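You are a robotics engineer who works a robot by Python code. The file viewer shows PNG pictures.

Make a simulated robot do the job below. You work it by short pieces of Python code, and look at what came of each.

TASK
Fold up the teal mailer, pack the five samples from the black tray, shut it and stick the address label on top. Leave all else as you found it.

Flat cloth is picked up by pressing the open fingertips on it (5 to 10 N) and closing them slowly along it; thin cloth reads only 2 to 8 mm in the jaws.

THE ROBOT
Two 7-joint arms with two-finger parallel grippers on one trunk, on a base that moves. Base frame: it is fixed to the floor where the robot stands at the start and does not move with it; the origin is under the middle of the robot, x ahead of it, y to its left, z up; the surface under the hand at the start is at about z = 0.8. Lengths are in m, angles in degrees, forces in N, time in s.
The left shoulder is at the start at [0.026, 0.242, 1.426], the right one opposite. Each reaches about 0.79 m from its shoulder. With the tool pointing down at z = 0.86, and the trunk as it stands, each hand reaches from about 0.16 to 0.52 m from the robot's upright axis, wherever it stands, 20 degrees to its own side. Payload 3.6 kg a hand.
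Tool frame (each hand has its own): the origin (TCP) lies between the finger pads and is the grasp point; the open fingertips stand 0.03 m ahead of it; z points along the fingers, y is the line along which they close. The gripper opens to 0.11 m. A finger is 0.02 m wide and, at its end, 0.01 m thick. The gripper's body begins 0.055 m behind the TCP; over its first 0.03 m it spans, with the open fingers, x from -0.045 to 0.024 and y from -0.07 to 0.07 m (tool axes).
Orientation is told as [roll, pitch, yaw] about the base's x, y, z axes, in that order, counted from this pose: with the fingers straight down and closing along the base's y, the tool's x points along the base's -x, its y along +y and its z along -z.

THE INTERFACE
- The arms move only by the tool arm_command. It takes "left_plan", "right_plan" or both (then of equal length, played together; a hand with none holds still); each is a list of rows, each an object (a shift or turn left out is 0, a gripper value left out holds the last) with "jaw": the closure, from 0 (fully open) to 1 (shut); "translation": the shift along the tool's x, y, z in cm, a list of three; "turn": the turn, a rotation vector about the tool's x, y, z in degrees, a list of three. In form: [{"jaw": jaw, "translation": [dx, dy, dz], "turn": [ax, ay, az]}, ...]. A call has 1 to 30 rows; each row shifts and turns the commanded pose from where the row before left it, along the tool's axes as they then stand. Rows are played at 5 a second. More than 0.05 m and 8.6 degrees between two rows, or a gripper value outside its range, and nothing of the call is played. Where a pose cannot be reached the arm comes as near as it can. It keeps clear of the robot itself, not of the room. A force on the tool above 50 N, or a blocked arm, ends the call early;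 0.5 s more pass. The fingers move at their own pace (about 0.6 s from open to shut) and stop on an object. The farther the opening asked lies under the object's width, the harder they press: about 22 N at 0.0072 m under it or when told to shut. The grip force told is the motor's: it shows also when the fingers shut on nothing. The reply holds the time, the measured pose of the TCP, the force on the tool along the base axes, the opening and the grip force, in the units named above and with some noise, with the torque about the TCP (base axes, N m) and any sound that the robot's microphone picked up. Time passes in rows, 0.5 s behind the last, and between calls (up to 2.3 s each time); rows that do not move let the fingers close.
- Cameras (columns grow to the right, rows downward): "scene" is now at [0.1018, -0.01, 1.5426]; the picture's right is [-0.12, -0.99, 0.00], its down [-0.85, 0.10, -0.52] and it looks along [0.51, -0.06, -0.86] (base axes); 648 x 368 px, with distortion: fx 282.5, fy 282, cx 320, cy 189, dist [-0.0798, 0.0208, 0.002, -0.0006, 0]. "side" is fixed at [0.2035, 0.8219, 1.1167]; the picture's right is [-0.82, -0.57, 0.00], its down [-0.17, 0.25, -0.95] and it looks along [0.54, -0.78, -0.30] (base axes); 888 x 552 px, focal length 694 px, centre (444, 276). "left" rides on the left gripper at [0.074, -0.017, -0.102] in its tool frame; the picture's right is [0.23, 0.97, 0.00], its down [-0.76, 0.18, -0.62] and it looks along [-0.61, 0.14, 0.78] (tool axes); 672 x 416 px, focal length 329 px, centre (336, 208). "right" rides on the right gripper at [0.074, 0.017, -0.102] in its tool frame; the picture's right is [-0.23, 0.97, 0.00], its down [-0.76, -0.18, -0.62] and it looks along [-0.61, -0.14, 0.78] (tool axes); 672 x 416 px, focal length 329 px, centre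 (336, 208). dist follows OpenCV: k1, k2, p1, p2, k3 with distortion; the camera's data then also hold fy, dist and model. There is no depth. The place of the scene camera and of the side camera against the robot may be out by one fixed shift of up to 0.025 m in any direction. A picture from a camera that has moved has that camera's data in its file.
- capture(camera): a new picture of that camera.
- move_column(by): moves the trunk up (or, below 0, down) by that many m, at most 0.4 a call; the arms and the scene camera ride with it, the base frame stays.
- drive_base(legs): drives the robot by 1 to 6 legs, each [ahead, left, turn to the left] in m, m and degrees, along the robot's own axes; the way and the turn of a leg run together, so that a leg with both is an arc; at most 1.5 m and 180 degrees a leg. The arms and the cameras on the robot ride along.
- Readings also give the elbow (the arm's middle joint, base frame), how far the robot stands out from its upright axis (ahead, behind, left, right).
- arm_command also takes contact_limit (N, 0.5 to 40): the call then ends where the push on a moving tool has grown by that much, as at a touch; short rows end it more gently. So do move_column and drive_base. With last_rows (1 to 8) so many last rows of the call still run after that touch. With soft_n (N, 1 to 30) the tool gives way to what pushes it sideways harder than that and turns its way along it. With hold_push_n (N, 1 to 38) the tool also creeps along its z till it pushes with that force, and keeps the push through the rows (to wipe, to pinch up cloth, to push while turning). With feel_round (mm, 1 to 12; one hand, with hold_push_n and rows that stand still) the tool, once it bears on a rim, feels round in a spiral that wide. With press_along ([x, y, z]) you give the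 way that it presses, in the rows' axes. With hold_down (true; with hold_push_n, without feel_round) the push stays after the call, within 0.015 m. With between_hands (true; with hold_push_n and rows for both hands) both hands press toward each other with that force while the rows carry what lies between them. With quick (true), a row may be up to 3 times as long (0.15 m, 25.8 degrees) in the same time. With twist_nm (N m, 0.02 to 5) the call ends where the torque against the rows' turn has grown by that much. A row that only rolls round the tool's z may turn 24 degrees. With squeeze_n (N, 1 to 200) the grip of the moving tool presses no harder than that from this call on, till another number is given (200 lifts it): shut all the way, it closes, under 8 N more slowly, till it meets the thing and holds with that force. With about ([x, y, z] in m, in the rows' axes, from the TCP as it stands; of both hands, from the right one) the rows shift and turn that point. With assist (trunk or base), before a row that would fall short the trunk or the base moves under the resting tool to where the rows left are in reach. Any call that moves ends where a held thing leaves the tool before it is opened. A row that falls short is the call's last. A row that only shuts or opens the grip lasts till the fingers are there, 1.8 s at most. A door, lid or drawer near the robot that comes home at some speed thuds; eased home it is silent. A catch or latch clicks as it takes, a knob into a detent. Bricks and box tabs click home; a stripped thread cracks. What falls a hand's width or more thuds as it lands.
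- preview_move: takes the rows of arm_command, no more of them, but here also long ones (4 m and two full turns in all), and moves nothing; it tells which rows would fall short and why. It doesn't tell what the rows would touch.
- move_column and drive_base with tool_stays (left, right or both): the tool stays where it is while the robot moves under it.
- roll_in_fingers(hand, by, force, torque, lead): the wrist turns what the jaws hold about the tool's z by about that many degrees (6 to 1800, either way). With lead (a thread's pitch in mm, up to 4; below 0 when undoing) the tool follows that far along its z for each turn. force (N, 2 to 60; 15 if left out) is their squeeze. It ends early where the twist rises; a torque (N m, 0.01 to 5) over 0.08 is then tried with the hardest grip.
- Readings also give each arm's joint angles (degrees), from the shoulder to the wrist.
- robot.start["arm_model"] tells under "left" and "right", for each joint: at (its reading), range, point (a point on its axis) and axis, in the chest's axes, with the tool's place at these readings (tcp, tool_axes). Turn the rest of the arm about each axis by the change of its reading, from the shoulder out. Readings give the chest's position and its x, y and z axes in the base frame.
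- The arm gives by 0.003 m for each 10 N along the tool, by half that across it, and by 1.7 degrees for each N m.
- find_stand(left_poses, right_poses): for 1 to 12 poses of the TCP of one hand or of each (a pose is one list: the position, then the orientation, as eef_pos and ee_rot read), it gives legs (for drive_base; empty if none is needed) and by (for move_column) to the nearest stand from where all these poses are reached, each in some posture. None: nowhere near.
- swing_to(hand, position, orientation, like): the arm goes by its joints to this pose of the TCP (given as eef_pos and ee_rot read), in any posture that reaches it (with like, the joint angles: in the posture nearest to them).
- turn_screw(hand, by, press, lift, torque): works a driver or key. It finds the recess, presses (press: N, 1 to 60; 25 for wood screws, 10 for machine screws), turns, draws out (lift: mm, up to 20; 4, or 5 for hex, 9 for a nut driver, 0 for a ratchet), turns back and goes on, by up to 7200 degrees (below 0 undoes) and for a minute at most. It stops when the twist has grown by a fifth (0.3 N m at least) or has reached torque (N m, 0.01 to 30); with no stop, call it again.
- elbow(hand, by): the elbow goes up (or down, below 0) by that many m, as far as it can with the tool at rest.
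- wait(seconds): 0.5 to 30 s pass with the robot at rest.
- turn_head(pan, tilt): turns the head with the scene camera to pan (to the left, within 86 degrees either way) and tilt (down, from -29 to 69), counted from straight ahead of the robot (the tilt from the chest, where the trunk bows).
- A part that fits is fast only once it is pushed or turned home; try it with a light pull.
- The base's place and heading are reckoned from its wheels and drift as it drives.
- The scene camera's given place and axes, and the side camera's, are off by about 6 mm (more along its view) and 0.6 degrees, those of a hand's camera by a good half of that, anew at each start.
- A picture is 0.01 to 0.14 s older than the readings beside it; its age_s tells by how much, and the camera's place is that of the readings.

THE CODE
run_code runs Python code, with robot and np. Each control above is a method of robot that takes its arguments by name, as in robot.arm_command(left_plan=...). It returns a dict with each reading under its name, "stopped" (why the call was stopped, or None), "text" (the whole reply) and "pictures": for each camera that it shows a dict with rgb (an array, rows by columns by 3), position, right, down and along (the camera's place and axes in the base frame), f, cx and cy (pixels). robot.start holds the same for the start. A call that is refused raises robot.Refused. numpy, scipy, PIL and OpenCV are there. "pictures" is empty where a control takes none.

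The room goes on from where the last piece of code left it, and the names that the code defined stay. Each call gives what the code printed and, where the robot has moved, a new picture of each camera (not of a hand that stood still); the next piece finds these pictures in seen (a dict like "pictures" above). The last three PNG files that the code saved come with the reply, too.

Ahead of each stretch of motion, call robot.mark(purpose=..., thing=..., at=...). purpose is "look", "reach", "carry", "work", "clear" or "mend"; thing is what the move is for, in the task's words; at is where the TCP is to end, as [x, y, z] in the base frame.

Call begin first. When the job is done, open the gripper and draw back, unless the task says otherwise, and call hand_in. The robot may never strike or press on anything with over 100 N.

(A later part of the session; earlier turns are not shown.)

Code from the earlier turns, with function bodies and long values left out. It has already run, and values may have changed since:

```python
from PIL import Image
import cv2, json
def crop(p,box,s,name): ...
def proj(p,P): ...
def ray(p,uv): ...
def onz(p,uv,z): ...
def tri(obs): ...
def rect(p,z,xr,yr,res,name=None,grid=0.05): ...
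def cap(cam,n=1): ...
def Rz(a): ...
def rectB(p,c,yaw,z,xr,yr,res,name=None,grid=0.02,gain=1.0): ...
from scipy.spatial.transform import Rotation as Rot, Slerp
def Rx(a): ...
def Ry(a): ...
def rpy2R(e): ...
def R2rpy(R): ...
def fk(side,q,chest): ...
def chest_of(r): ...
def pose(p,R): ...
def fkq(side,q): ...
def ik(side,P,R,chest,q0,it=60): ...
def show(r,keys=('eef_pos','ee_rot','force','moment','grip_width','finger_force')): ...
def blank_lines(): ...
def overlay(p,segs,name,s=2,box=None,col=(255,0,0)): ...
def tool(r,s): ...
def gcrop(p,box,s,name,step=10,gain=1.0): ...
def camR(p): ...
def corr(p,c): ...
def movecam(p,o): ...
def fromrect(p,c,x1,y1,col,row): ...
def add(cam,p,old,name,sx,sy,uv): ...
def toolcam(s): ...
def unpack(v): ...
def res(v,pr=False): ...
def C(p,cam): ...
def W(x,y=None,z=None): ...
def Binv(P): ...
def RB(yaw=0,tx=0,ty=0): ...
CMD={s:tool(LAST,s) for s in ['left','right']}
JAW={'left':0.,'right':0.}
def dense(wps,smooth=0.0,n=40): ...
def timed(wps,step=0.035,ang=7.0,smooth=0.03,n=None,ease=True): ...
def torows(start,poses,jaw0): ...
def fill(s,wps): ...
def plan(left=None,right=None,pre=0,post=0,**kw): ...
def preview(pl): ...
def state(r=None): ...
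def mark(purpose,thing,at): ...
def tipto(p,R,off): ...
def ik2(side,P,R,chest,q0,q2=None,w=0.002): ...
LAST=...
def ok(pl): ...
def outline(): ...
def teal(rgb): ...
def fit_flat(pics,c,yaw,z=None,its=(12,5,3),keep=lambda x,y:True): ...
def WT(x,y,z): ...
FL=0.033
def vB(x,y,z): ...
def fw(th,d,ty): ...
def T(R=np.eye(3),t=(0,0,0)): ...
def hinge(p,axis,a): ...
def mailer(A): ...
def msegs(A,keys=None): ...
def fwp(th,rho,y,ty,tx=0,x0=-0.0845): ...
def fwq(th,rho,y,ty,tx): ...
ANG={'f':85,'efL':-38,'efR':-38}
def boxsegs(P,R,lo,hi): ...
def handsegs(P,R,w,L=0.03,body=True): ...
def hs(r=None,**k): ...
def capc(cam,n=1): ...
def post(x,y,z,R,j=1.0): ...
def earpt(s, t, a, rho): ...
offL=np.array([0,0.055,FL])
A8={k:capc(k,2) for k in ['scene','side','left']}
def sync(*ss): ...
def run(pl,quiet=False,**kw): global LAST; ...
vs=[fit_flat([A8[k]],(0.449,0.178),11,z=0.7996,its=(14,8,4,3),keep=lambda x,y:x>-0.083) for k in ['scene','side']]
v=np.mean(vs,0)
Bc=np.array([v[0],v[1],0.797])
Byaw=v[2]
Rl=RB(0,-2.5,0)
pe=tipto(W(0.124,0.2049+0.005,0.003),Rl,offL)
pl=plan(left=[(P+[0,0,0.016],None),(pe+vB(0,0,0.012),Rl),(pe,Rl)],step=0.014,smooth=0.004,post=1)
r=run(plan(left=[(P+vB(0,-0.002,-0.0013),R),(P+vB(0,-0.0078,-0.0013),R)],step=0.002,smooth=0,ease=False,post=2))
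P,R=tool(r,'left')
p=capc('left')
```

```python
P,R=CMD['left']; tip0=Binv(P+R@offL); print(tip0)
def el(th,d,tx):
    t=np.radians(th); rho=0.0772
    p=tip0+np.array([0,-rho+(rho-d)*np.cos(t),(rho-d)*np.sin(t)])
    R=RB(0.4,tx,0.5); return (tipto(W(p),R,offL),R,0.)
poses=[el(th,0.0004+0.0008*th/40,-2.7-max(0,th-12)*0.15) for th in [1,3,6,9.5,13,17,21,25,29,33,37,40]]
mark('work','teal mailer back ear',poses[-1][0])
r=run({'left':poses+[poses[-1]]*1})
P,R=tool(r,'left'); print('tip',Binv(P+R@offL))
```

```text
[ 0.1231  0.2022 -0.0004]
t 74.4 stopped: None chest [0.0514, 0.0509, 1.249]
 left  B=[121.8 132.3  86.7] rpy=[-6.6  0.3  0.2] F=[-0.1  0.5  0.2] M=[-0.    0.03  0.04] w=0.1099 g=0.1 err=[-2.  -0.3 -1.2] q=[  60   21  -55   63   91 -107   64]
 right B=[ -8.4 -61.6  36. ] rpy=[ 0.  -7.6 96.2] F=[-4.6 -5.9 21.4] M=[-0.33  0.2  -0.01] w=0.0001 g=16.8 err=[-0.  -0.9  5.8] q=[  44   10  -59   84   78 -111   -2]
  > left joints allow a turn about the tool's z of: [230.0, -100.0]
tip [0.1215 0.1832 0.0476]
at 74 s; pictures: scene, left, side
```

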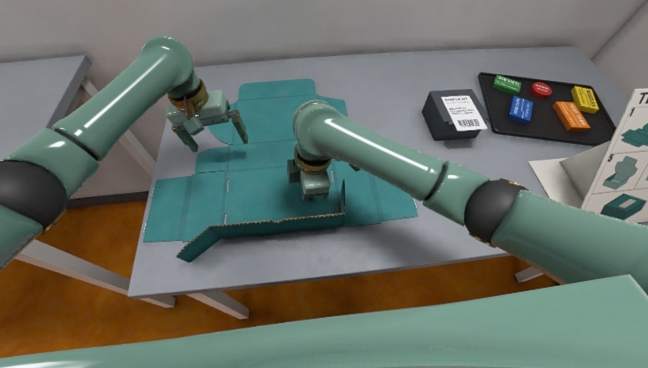

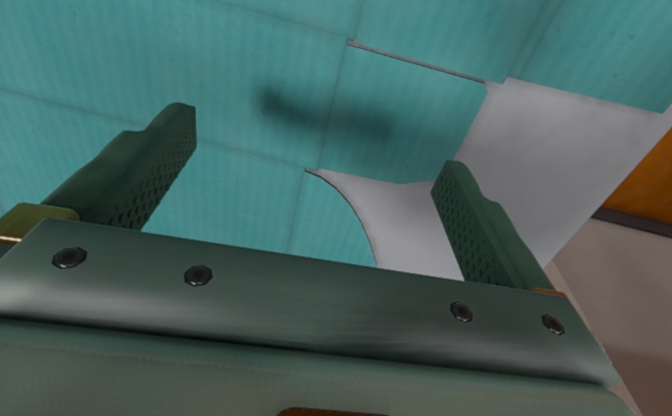

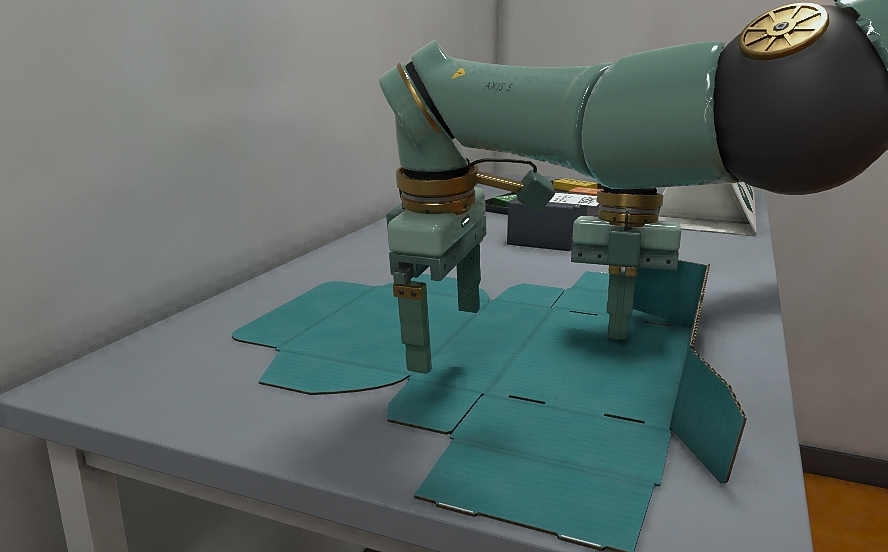

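```python
A9={k:capc(k,3) for k in ['side','left']}
a=A8['side']['rgb'][370:450,370:500]; b_=A9['side']['rgb'][370:450,370:500]
Image.fromarray(cv2.resize(np.vstack([a,b_]),None,fx=7,fy=7,interpolation=cv2.INTER_CUBIC)).save('a.png')
overlay(A9['left'],msegs(ANG),'b.png',s=4,box=(280,20,540,240))
```

```text
at 74 s; pictures: a.png, b.png
```

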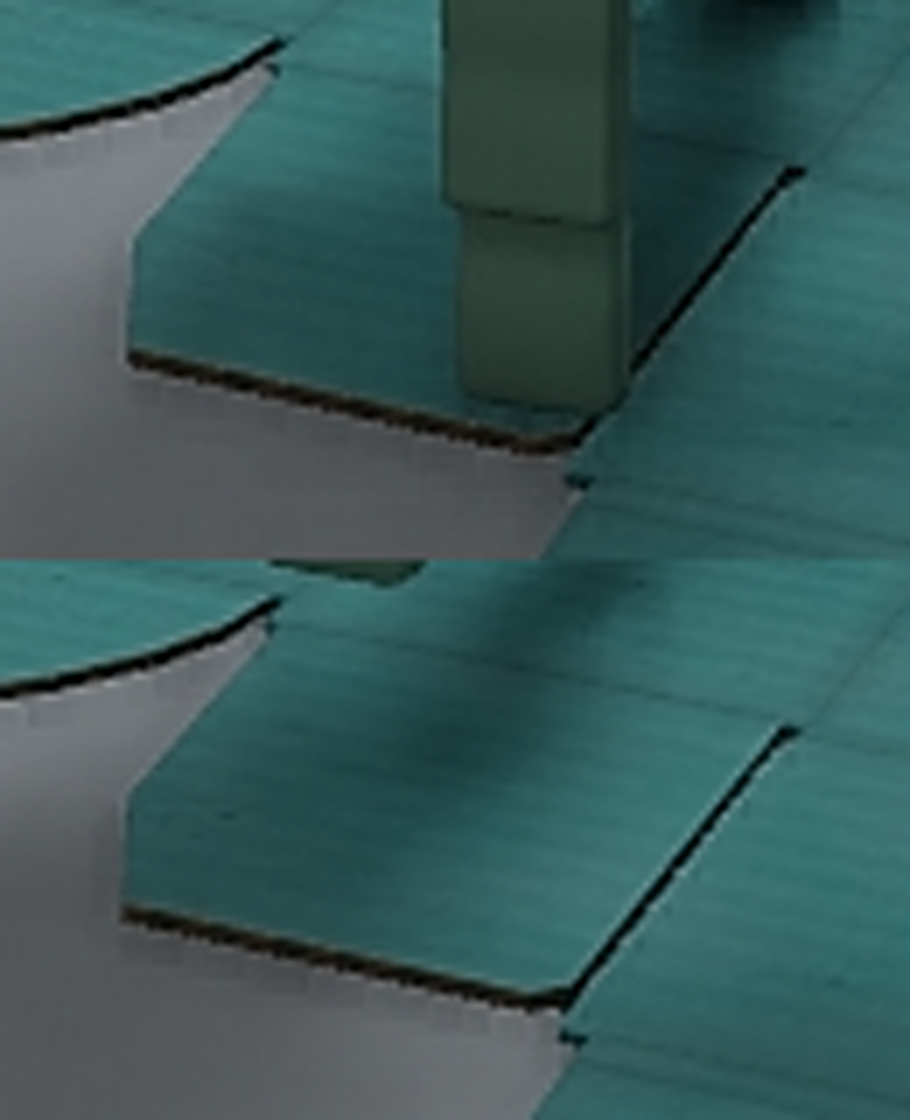

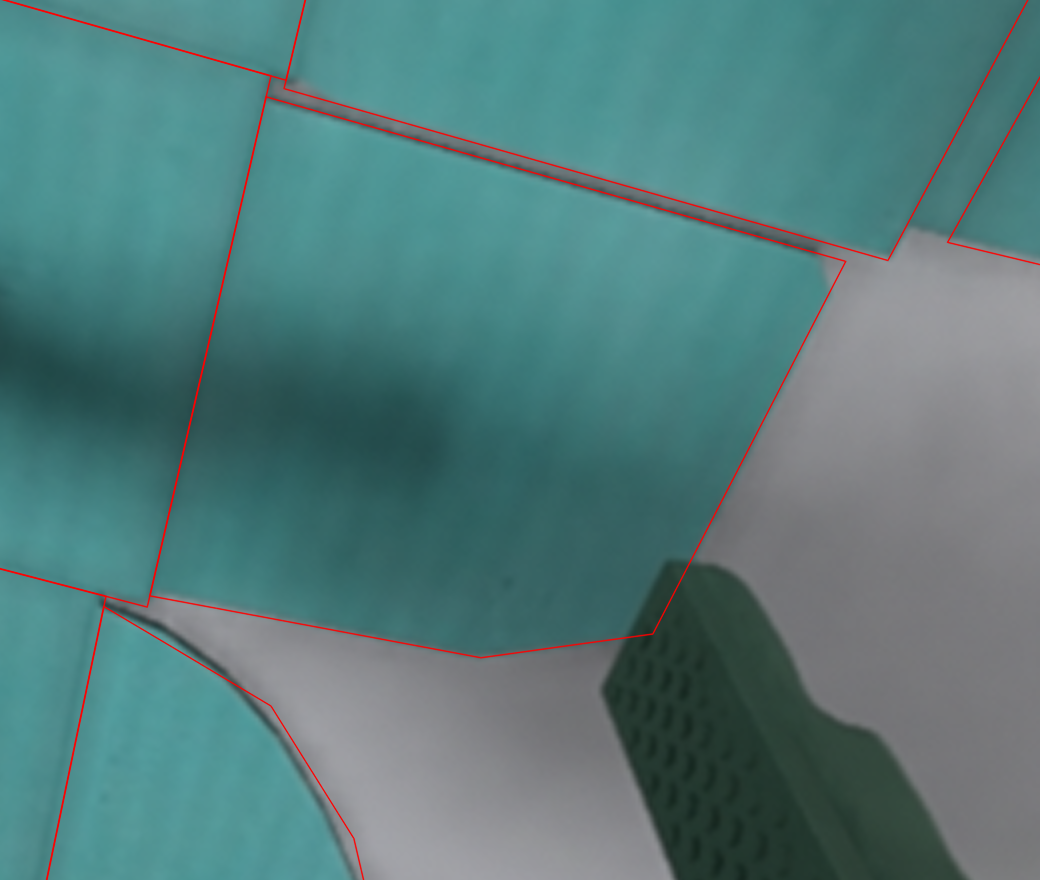

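```python
sync('left')
Rl=RB(0,-2.0,0)
pe=tipto(W(0.122,0.2049+0.003,0.0002),Rl,offL)
mark('mend','teal mailer back ear',pe)
pl=plan(left=[(pe+vB(0,0.004,0.015),Rl),(pe+vB(0,0,0.003),Rl),(pe,Rl)],step=0.014,smooth=0.004,post=1)
run(pl); P,R=tool(LAST,'left'); print('tip',Binv(P+R@offL))
P,R=CMD['left']
mark('work','teal mailer back ear',P)
r=run({'left':[(P,R,1.0)]*4},squeeze_n=4)
P,R=tool(LAST,'left'); print('tip',Binv(P+R@np.array([0,r['left_grip_width']/2,FL])))
p=capc('left'); gcrop(p,(380,100,500,230),7,'a.png',20,1.8)
```

```text
t 75.9 stopped: None chest [0.0517, 0.0511, 1.249]
 left  B=[124.5 155.2  36.3] rpy=[-2.1 -0.1  0.2] F=[ 0.9  0.4 -0.5] M=[-0.03  0.02  0.  ] w=0.1099 g=0.2 err=[2.5 1.1 1.2] q=[ 58  19 -57  55  83 -99  57]
 right B=[ -8.4 -61.5  36.1] rpy=[ 0.1 -7.6 96.2] F=[-5.2 -5.7 17.8] M=[-0.29  0.13 -0.06] w=0.0001 g=17.2 err=[-0.  -0.8  5.9] q=[  44   10  -59   84   78 -111   -2]
  > left joints allow a turn about the tool's z of: [230.0, -110.0]
tip [0.1244 0.209  0.0013]
t 81.7 stopped: None chest [0.051, 0.0519, 1.2484]
 left  B=[125.3 155.   35.8] rpy=[-1.7  0.2  0.2] F=[1.2 6.2 0.2] M=[ 0.17 -0.03 -0.06] w=0.0981 g=3.1 err=[3.3 0.9 0.7] q=[ 58  18 -57  54  83 -99  57]
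 right B=[ -8.5 -61.   37.5] rpy=[ 0.  -7.6 96.2] F=[-6.  -7.  18.5] M=[-0.28  0.12 -0.02] w=0.0001 g=17.8 err=[-0.  -0.4  7.3] q=[  44   10  -59   84   78 -111   -2]
  > left joints allow a turn about the tool's z of: [230.0, -110.0]
tip [0.125  0.203  0.0014]
at 83 s; pictures: scene, left, side, a.png
```

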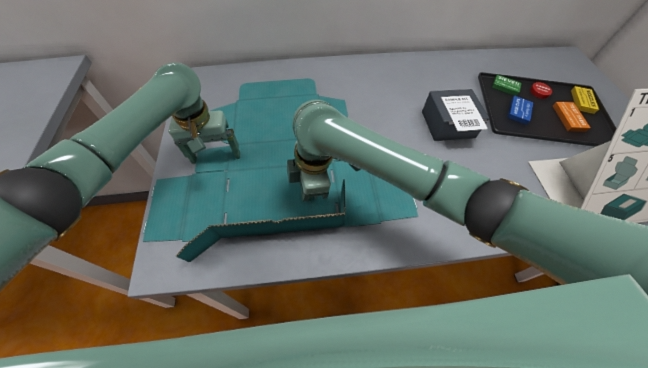

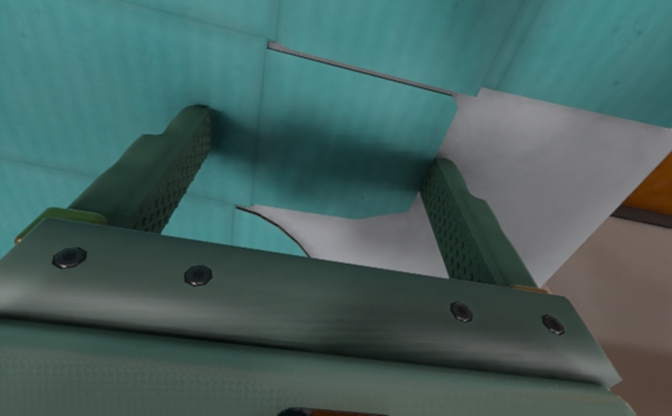

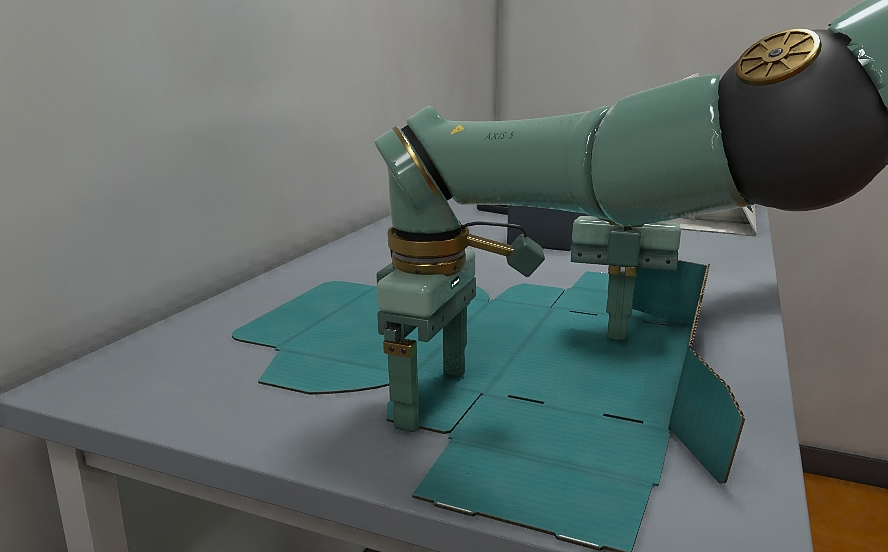

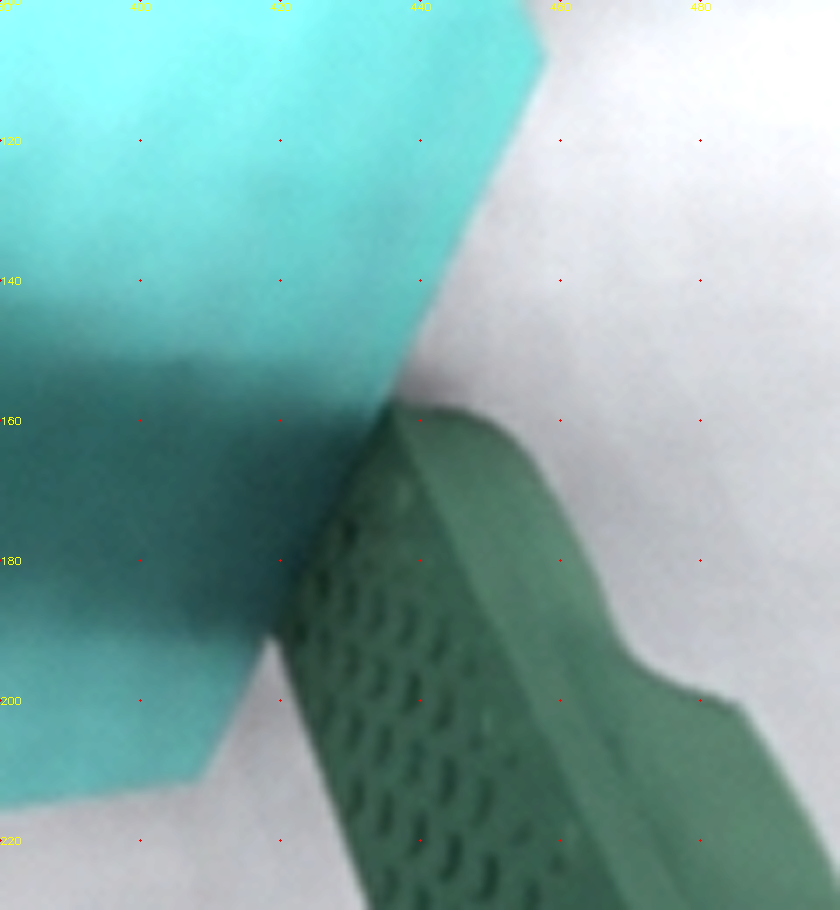

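```python
P,R=CMD['left']
mark('work','teal mailer back ear',P+[0,0,0.012])
r=run(plan(left=[(P+vB(0,0,-0.0032),R)],step=0.0016,smooth=0,ease=False,post=1))
Pm,Rm=tool(LAST,'left'); print('tip',Binv(Pm+Rm@np.array([0,r['left_grip_width']/2,FL])))
p=capc('left'); gcrop(p,(380,100,500,230),7,'a.png',20,1.8)
```

```text
t 85.3 stopped: None chest [0.0508, 0.0518, 1.2484]
 left  B=[124.2 156.3  34.5] rpy=[-1.6 -0.1  0.1] F=[1.7 5.9 3.8] M=[ 0.21 -0.    0.  ] w=0.097 g=3.8 err=[2.2 2.2 2.6] q=[ 58  18 -57  54  82 -99  57]
 right B=[ -8.5 -60.9  37.4] rpy=[-0.2 -7.3 96.2] F=[-2.7 -6.2 19.8] M=[-0.28  0.13 -0.06] w=0.0001 g=17.1 err=[-0.1 -0.3  7.2] q=[  44   10  -60   84   78 -111   -2]
  > left joints allow a turn about the tool's z of: [220.0, -120.0]
tip [0.1242 0.2039 0.0002]
at 86 s; pictures: scene, side, a.png
```

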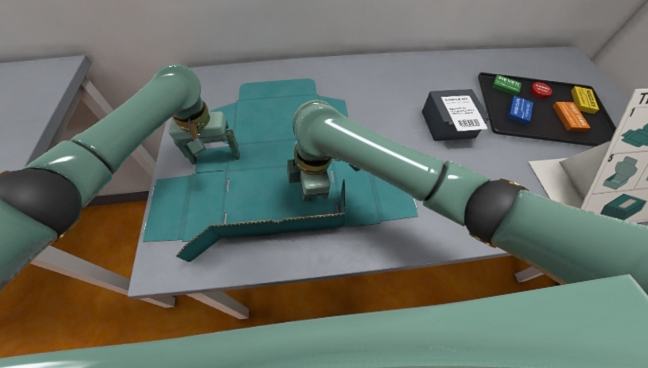

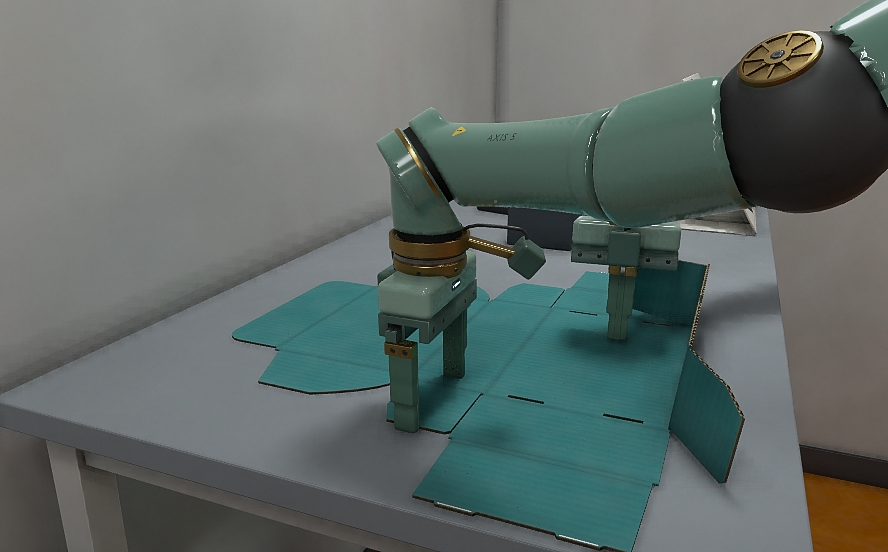

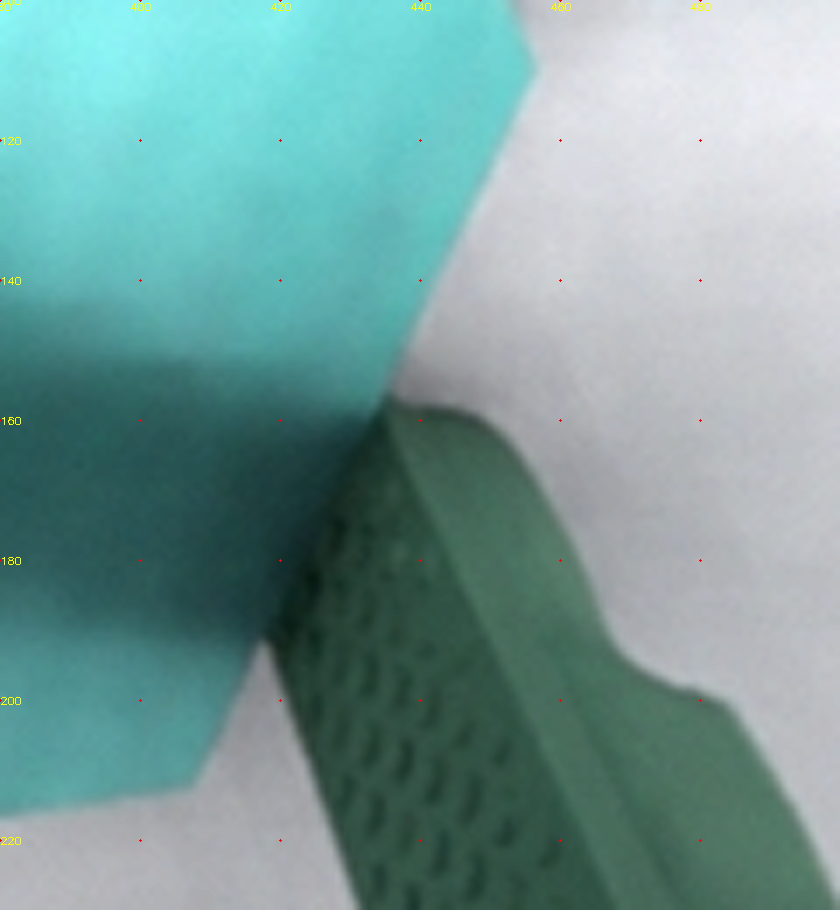

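```python
P,R=CMD['left']
zs=[-0.0025,-0.0025,0.0,0.003,0.006,0.009,0.012,0.015,0.017]
poses=[(P+vB(0,-max(0,z-0.003)**2/0.158,z),R,1.0) for z in zs]
r=run({'left':poses})
Pm,Rm=tool(LAST,'left'); print('tip',Binv(Pm+Rm@np.array([0,r['left_grip_width']/2,FL])))
p=capc('left'); gcrop(p,(380,100,500,230),7,'a.png',20,1.8)
```

```text
t 90.6 stopped: None chest [0.0513, 0.052, 1.2484]
 left  B=[124.6 156.4  49.9] rpy=[-1.5 -0.2 -0. ] F=[2.4 6.6 0.2] M=[ 0.24 -0.09 -0.1 ] w=0.0961 g=2.4 err=[2.6 3.6 1. ] q=[  58   20  -57   58   84 -102   60]
 right B=[ -8.5 -60.9  37.5] rpy=[-0.2 -7.3 96.2] F=[-2.8 -6.5 18.7] M=[-0.31  0.1  -0.02] w=0.0001 g=17.5 err=[-0.1 -0.3  7.3] q=[  44   10  -60   84   78 -111   -2]
  > left joints allow a turn about the tool's z of: [230.0, -110.0]
tip [0.1248 0.2036 0.0157]
at 92 s; pictures: scene, left, side, a.png
```

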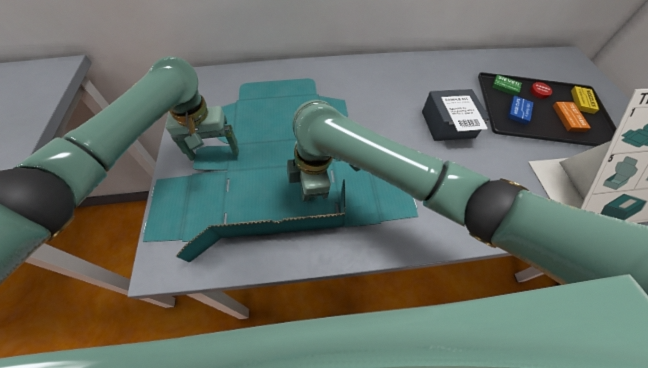

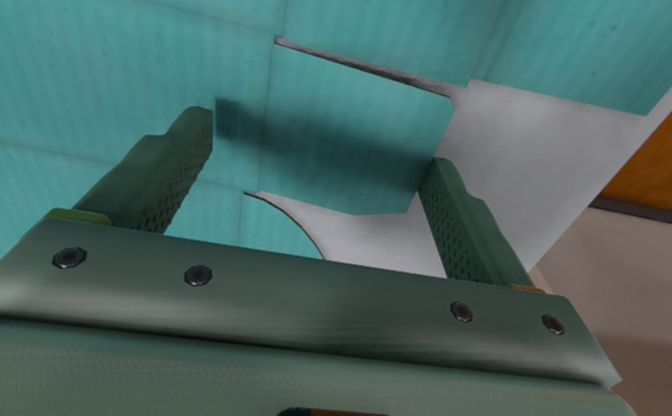

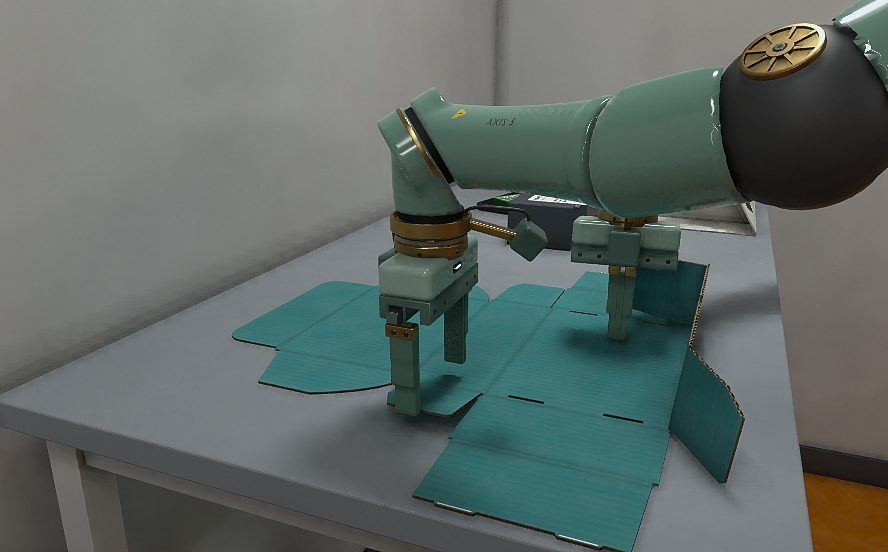

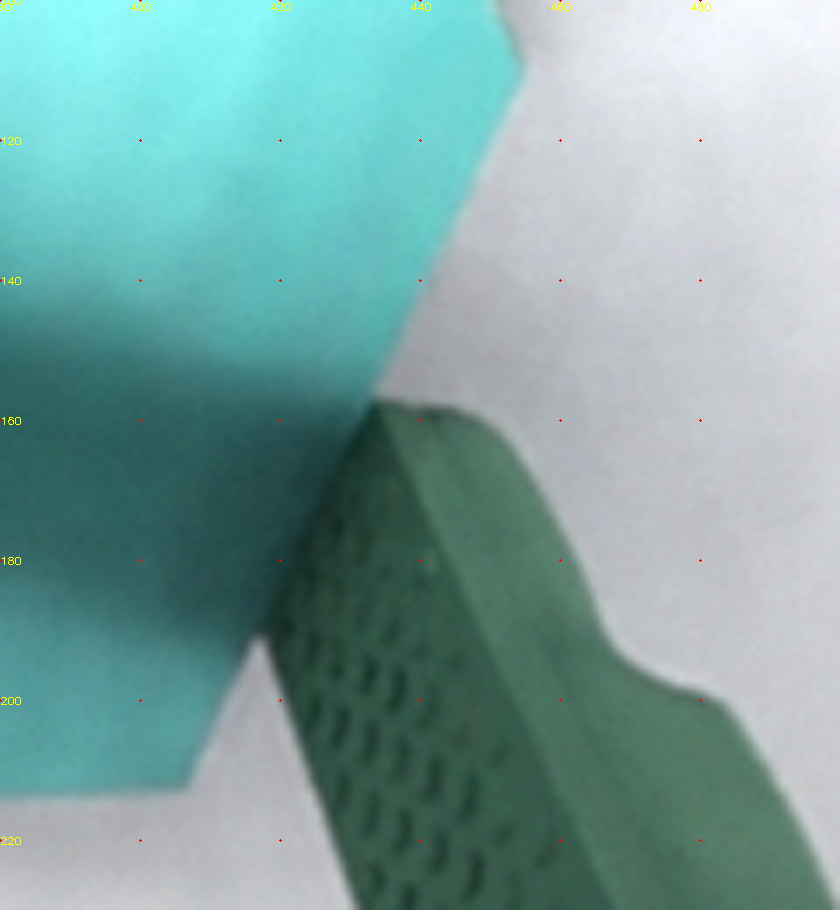

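```python
P,R=CMD['left']
s0,c0=np.sin(np.radians(11)),np.cos(np.radians(11))
poses=[(P+vB(-0.002*min(1,(th-11)/10),-0.079*(c0-np.cos(np.radians(th))),0.078*(np.sin(np.radians(th))-s0)),R,0.55) for th in [13,17,21,25,29,33,37,41,45,48]]
poses.append((poses[-1][0]+vB(0,-0.003,0.0),R,0.55))
mark('work','teal mailer back ear',poses[-1][0])
r=run({'left':poses})
Pm,Rm=tool(LAST,'left'); print('tip',Binv(Pm+Rm@np.array([0,r['left_grip_width']/2,FL])))
```

```text
t 95.6 stopped: None chest [0.051, 0.051, 1.249]
 left  B=[120.8 123.4  93.7] rpy=[-1.9  0.1  0.1] F=[-0.8  0.2 -0.7] M=[-0.03  0.01  0.02] w=0.0639 g=1.5 err=[ 0.8 -1.7  1.7] q=[  61   19  -57   64   90 -110   70]
 right B=[ -8.5 -60.9  37.4] rpy=[-0.2 -7.4 96.2] F=[-3.2 -6.1 20.6] M=[-0.33  0.11  0.  ] w=0.0001 g=16.8 err=[-0.1 -0.3  7.2] q=[  44   10  -60   84   78 -111   -2]
  > left joints allow a turn about the tool's z of: [240.0, -100.0]
tip [0.1208 0.1543 0.0597]
at 96 s; pictures: scene, left, side
```

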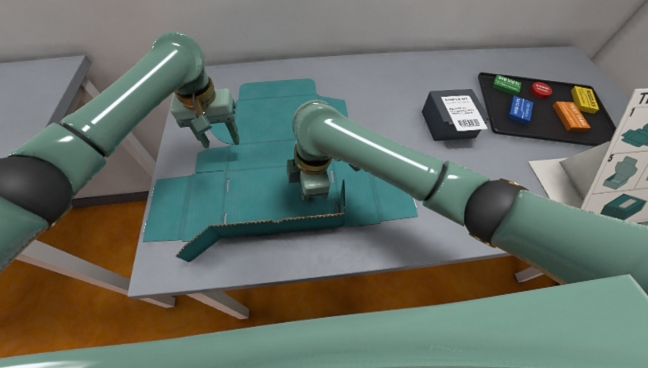

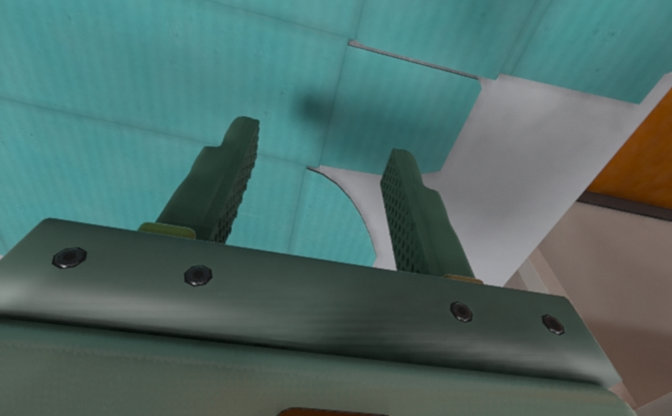

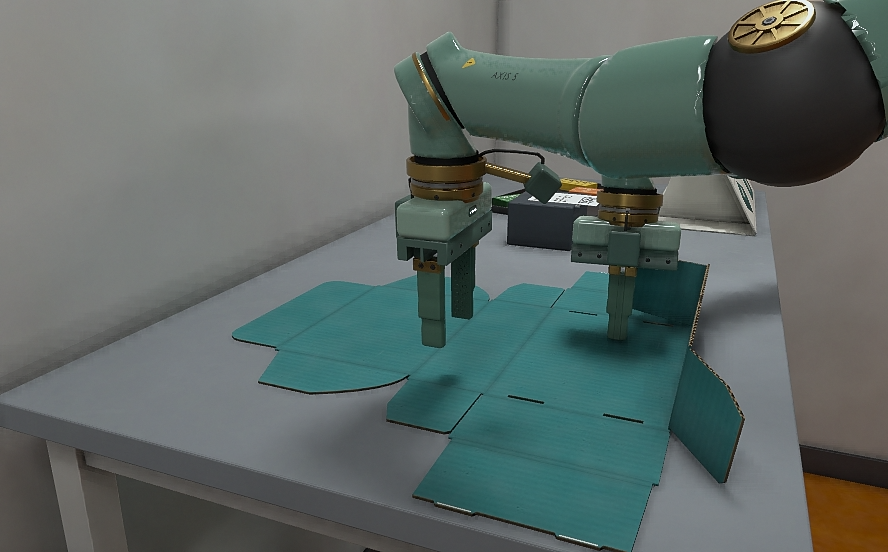

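```python
A9={k:capc(k,2) for k in ['scene','side']}
vs=[fit_flat([A9[k]],Bc,Byaw,z=0.7996,its=(4,3),keep=lambda x,y:x>-0.083) for k in ['scene','side']]
v=np.mean(vs,0); Bc=np.array([v[0],v[1],0.797]); Byaw=v[2]
sync('left')
Rl=RB(0,-2.0,0)
pe=tipto(W(0.120,0.2049+0.0025,-0.0012),Rl,offL)
mark('mend','teal mailer back ear',pe)
run(plan(right=[(None,None)],pre=2),hold_push_n=28,hold_down=True,quiet=True)
P,R=CMD['left']
pl=plan(left=[(P+vB(0,0.02,-0.01),Rl,0.0),(pe+vB(0,0.004,0.018),Rl,0.0),(pe+vB(0,0,0.004),Rl),(pe,Rl)],step=0.016,smooth=0.004,post=1)
run(pl,squeeze_n=5); P,R=tool(LAST,'left'); print('tip',Binv(P+R@offL))
```

```text
fit [ 0.4394  0.1804 10.6973] n 44 rms 1.28
fit [ 0.439   0.1801 10.5248] n 57 rms 0.87
t 98.7 stopped: None chest [0.05, 0.051, 1.2491]
 left  B=[120.3 153.4  35.5] rpy=[-1.8  0.1  0.1] F=[-0.8 -0.3  3. ] M=[ 0.27 -0.01  0.  ] w=0.1098 g=0.0 err=[ 0.3 -0.2  1.8] q=[  58   18  -56   54   82 -100   57]
 right B=[ -9.5 -61.2  37.4] rpy=[-0.3 -7.5 96.4] F=[-3.4 -6.5 27.6] M=[-0.38  0.1  -0.04] w=0.0001 g=17.0 err=[-0.5 -1.6  8.3] q=[  44   10  -60   84   77 -111   -3]
  > left joints allow a turn about the tool's z of: [220.0, -120.0]
tip [0.1201 0.2073 0.0008]
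at 99 s; pictures: scene, left, side
```

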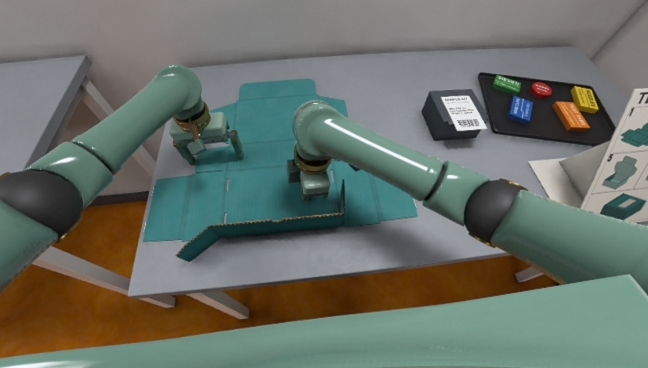

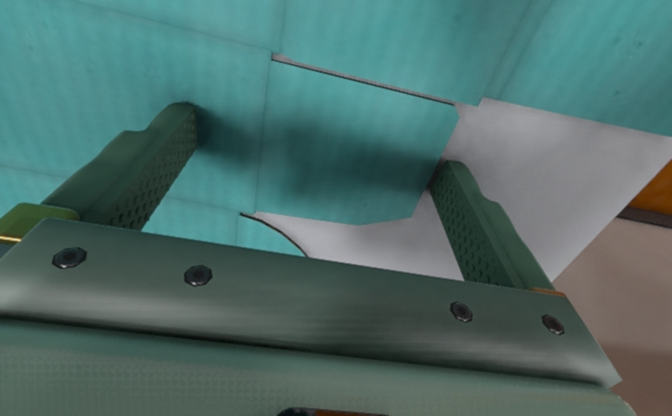

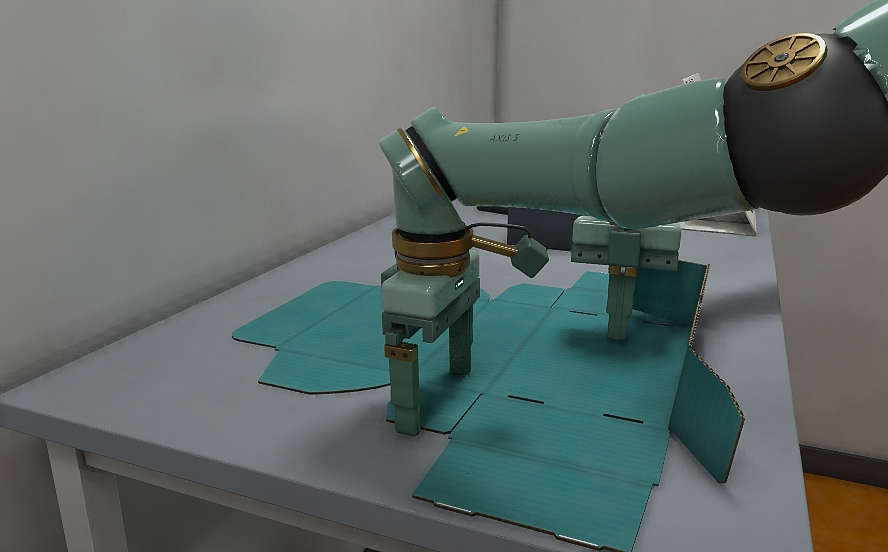

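```python
P,R=CMD['left']
mark('work','teal mailer back ear',P+vB(0,-0.03,0.06))
r=run({'left':[(P,R,1.0)]},squeeze_n=5)
Fy=(Rz(Byaw).T@np.array(r['left_force']))[1]
if Fy<6: r=run({'left':[(P+vB(0,-0.0005,0),R,1.0)]*2}); Fy=(Rz(Byaw).T@np.array(r['left_force']))[1]
if Fy>6:
    P,R=CMD['left']
    def ea(th): 
        t=np.radians(th); d=0.0015*min(1,th/20)
        return (P+vB(0,-0.079+(0.079-d)*np.cos(t),0.0015+(0.079-d)*np.sin(t)),R,1.0)
    r=run({'left':[ea(th) for th in [0,1.5,4,6.5,9,12,15,18,21,24,27,30,33]]})
    Pm,Rm=tool(LAST,'left'); print('tip',Binv(Pm+Rm@np.array([0,r['left_grip_width']/2,FL])))
    p=capc('left'); gcrop(p,(380,100,500,230),7,'a.png',20,1.8)
```

```text
t 103.9 stopped: None chest [0.0501, 0.0517, 1.249]
 left  B=[120.3 156.7  34.5] rpy=[-1.6 -0.1  0.4] F=[0.2 4.9 5. ] M=[ 0.2  -0.03  0.04] w=0.0957 g=3.5 err=[0.3 3.1 0.8] q=[  58   18  -56   55   82 -100   57]
 right B=[ -9.4 -61.1  37.4] rpy=[-0.2 -7.4 96.4] F=[-2.9 -7.8 27.2] M=[-0.34  0.08 -0.04] w=0.0001 g=17.4 err=[-0.5 -1.5  8.3] q=[  44   10  -60   84   78 -111   -3]
  > left joints allow a turn about the tool's z of: [220.0, -120.0]
t 104.8 stopped: None chest [0.0501, 0.0517, 1.249]
 left  B=[120.3 156.7  34.5] rpy=[-1.6 -0.1  0.4] F=[-0.7  5.8  5.2] M=[ 0.19 -0.02 -0.01] w=0.0957 g=3.5 err=[0.3 3.6 0.8] q=[  58   18  -56   55   82 -100   57]
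 right B=[ -9.4 -61.1  37.4] rpy=[-0.2 -7.4 96.4] F=[-4.6 -6.7 26.8] M=[-0.36  0.13 -0.02] w=0.0001 g=17.0 err=[-0.5 -1.5  8.3] q=[  44   10  -60   84   78 -111   -3]
  > left joints allow a turn about the tool's z of: [220.0, -120.0]
at 105 s; pictures: scene, left, side
```

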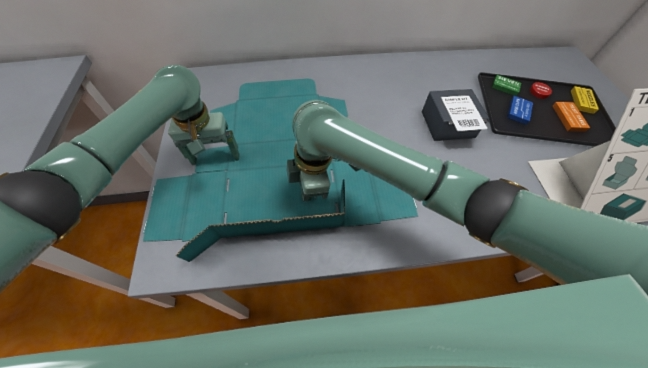

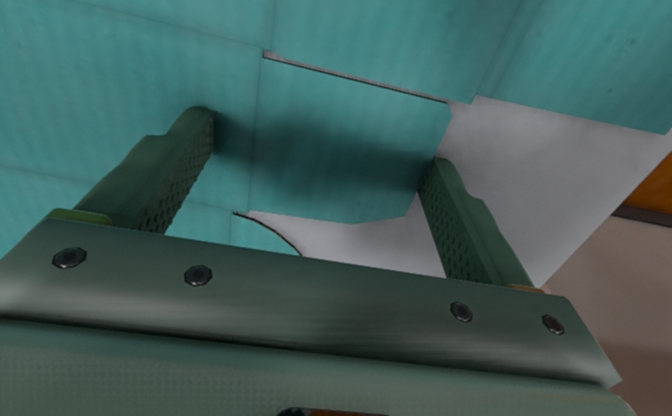

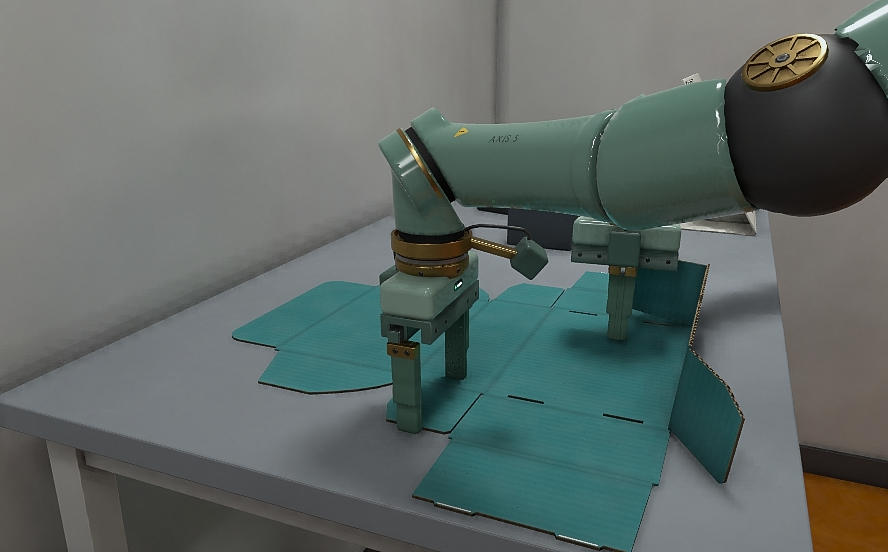

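```python
P,R=CMD['left']
def ea(th): 
    t=np.radians(th); d=0.0008+0.0017*min(1,th/20)
    return (P+vB(0,-0.079+(0.079-d)*np.cos(t),0.001+(0.079-d)*np.sin(t)),R,1.0)
r=run({'left':[ea(th) for th in [0,1.5,4,6.5,9,12,15,18,21,24,27,30,33]]})
Pm,Rm=tool(LAST,'left'); print('tip',Binv(Pm+Rm@np.array([0,r['left_grip_width']/2,FL])))
p=capc('left'); gcrop(p,(380,100,500,230),7,'a.png',20,1.8)
```

```text
t 110.2 stopped: None chest [0.0495, 0.0511, 1.2495]
 left  B=[120.4 145.3  75.9] rpy=[-1.1  0.   0.2] F=[-0.4  9.4  5.3] M=[ 0.49  0.02 -0.01] w=0.096 g=5.1 err=[ 0.4  7.  -0.5] q=[  60   20  -56   61   87 -108   65]
 right B=[ -9.2 -61.   37.4] rpy=[-0.3 -7.4 96.4] F=[-3.3 -6.9 26.5] M=[-0.41  0.11 -0.03] w=0.0001 g=17.2 err=[-0.3 -1.4  8.3] q=[  44   10  -60   84   77 -111   -3]
  > left joints allow a turn about the tool's z of: [230.0, -100.0]
tip [0.1202 0.1926 0.042 ]
at 111 s; pictures: scene, left, side, a.png
```

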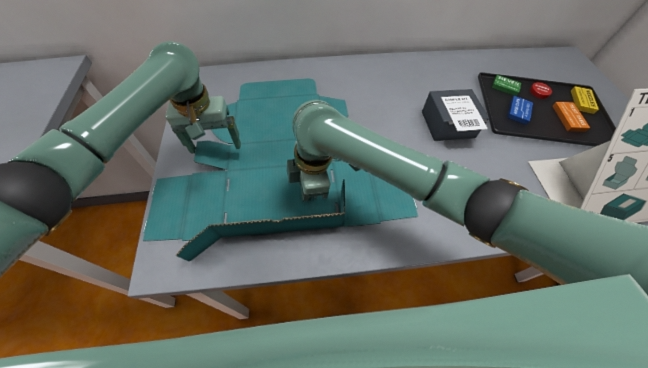

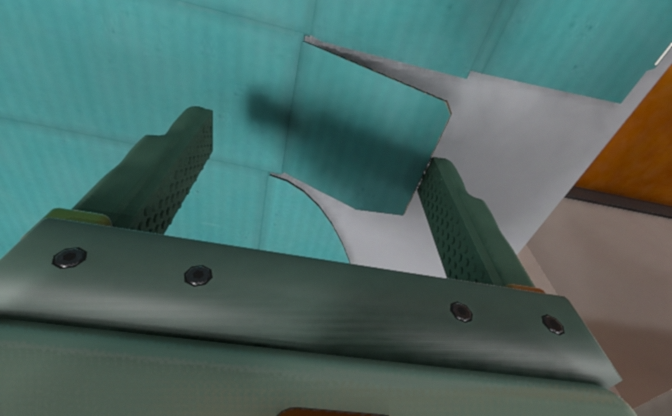

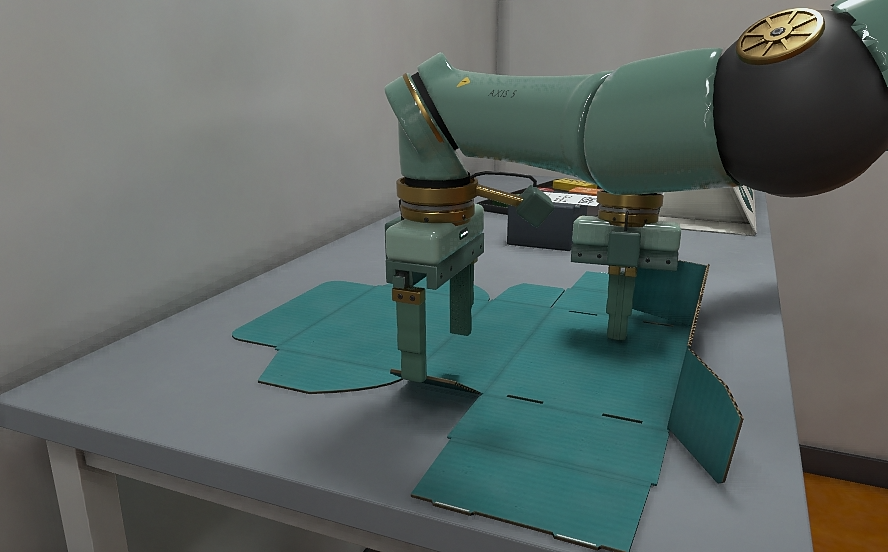

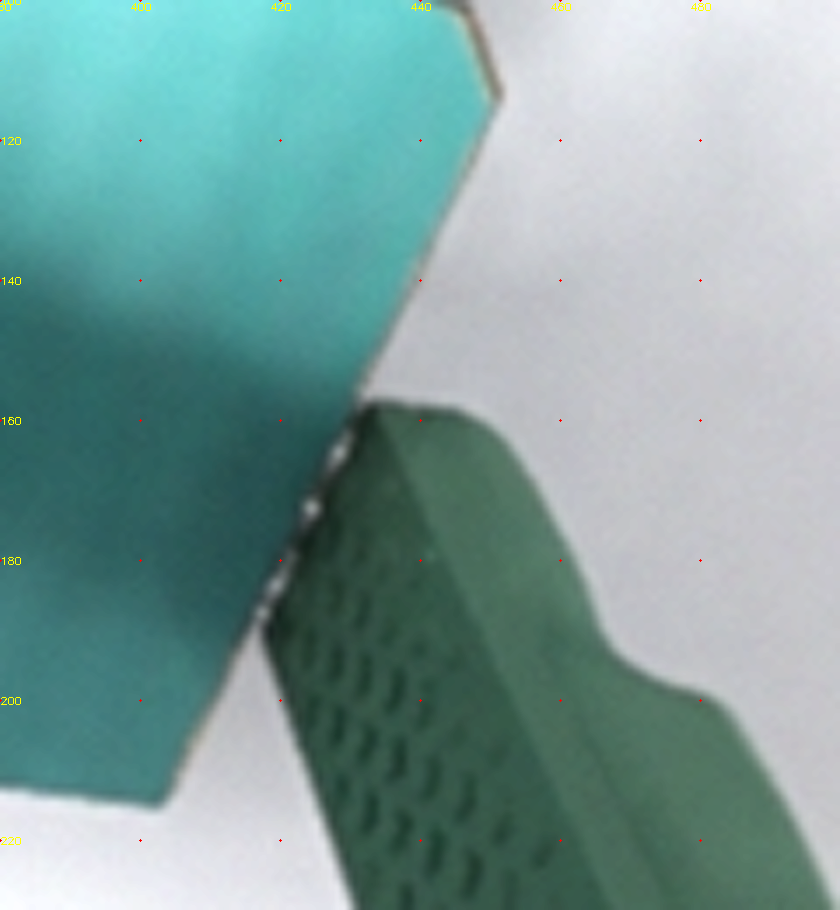

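```python
def ea(th): 
    t=np.radians(th); d=0.0025-0.001*(th-33)/32
    return (P+vB(0,-0.079+(0.079-d)*np.cos(t),0.001-0.003*(th-33)/32+(0.079-d)*np.sin(t)),R,1.0)
mark('work','teal mailer back ear',ea(65)[0])
r=run({'left':[ea(th) for th in [35,39,43,47,51,55,59,62,65]]})
Pm,Rm=tool(LAST,'left'); print('tip',Binv(Pm+Rm@np.array([0,r['left_grip_width']/2,FL])))
```

```text
t 115.6 stopped: None chest [0.0491, 0.0506, 1.2495]
 left  B=[120.4 110.8 107.4] rpy=[-0.5 -0.5 -0. ] F=[ 0.4  7.1 13.8] M=[0.84 0.05 0.01] w=0.0927 g=3.5 err=[0.4 3.9 5.5] q=[  62   17  -57   65   90 -114   73]
 right B=[ -9.2 -61.   37.4] rpy=[-0.4 -7.5 96.4] F=[-2.4 -6.2 26.1] M=[-0.38  0.08 -0.03] w=0.0001 g=17.6 err=[-0.3 -1.4  8.3] q=[  44   10  -60   84   77 -110   -3]
  > left joints allow a turn about the tool's z of: [240.0, -100.0]
tip [0.1207 0.1568 0.074 ]
at 116 s; pictures: scene, left, side
```

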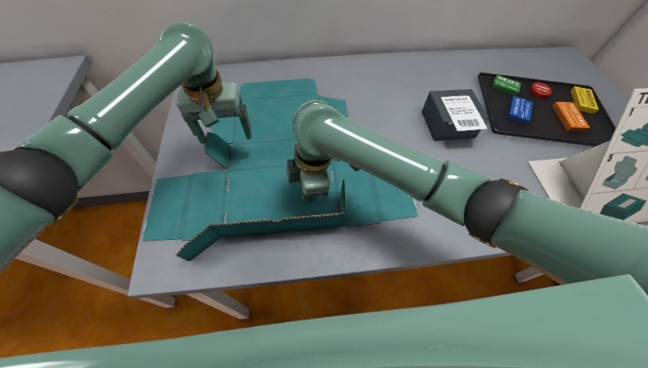

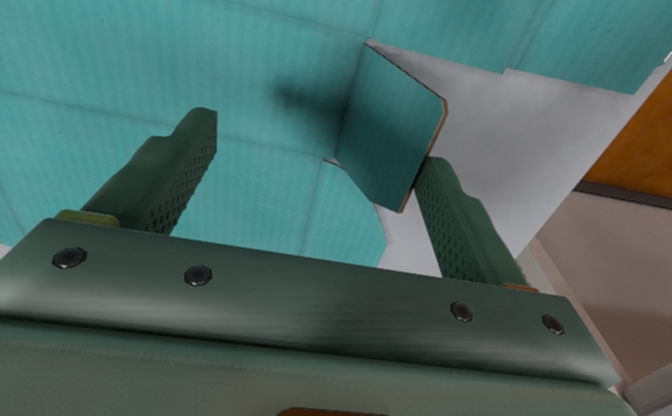

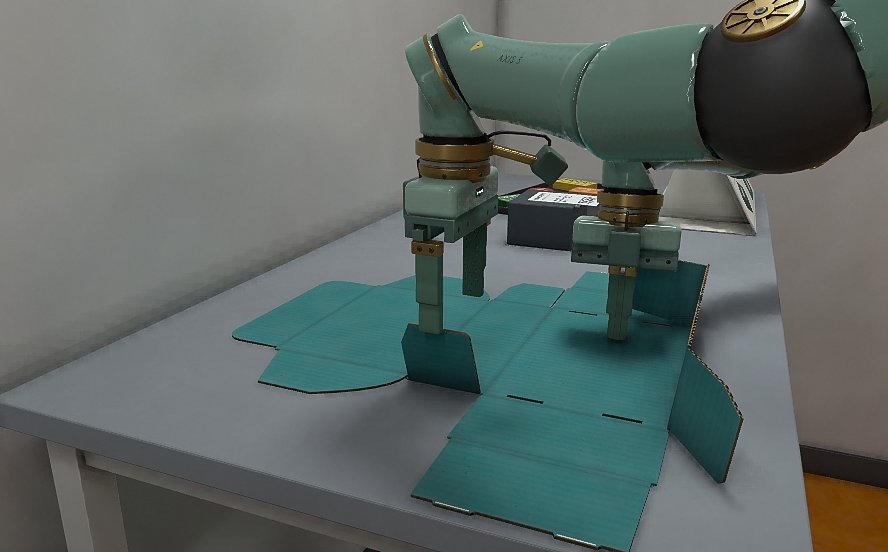

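```python
sync('left')
def lp(th,rho,tx,w=0.11,x=0.122):
    t=np.radians(th); R=RB(0,tx,0)
    p=[x,0.1255+rho*np.cos(t)+0.001*np.sin(t),0.0017+rho*np.sin(t)-0.001*np.cos(t)]
    return (tipto(W(p),R,[0,w/2,FL]),R,1-w/0.11)
P,R=CMD['left']
w1=[(P+vB(0,0.004,0.014),R,0.0),lp(45,0.094,-12),lp(28,0.092,-21),lp(18,0.080,-24)]
w2=[lp(38,0.064,-22),lp(58,0.060,-17),lp(75,0.060,-12,0.09),lp(92,0.060,-8,0.07),lp(110,0.060,-5,0.05),lp(128,0.060,-4,0.05),lp(145,0.060,-4,0.05),lp(158,0.060,-4,0.05),lp(167,0.060,-4,0.05)]
if ok(plan(left=w1+w2,step=0.02,smooth=0.006)):
    mark('reach','teal mailer back ear',w1[-1][0]); run(plan(left=w1,step=0.016,smooth=0.006),squeeze_n=200)
    mark('work','teal mailer back ear',w2[-1][0]); run(plan(left=w2,step=0.012,smooth=0.006,post=1))
```

```text
16 rows: every row is in reach
t 120.9 stopped: None chest [0.0515, 0.0506, 1.2499]
 left  B=[121.6 162.9  76.4] rpy=[-24.2   0.5  -0. ] F=[ 0.1 -0.6  0.2] M=[ 0.01 -0.02  0.03] w=0.1096 g=0.0 err=[-0.4 -2.1 -1.6] q=[  55   24  -43   57  100 -100   45]
 right B=[ -9.1 -60.9  37.4] rpy=[-0.2 -7.4 96.4] F=[-5.5 -7.5 27.7] M=[-0.36  0.14 -0.05] w=0.0001 g=17.4 err=[-0.2 -1.3  8.3] q=[  44   10  -60   84   78 -111   -3]
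  > left joints allow a turn about the tool's z of: [210.0, -130.0]
t 124.0 stopped: None chest [0.0515, 0.0505, 1.2498]
 left  B=[121.5  43.1  48.9] rpy=[-4.1  0.3  0.1] F=[-0.5  0.7 -0.5] M=[ 0.02 -0.01 -0.01] w=0.0495 g=0.2 err=[-0.5 -1.5 -1.9] q=[  61    6  -59   49   82 -100   64]
 right B=[ -9.1 -60.9  37.4] rpy=[-0.2 -7.5 96.4] F=[-4.  -7.4 27.5] M=[-0.37  0.13 -0.08] w=0.0001 g=16.8 err=[-0.2 -1.3  8.3] q=[  44   10  -60   84   78 -111   -3]
  > left joints allow a turn about the tool's z of: [230.0, -110.0]
at 124 s; pictures: scene, left, side
```

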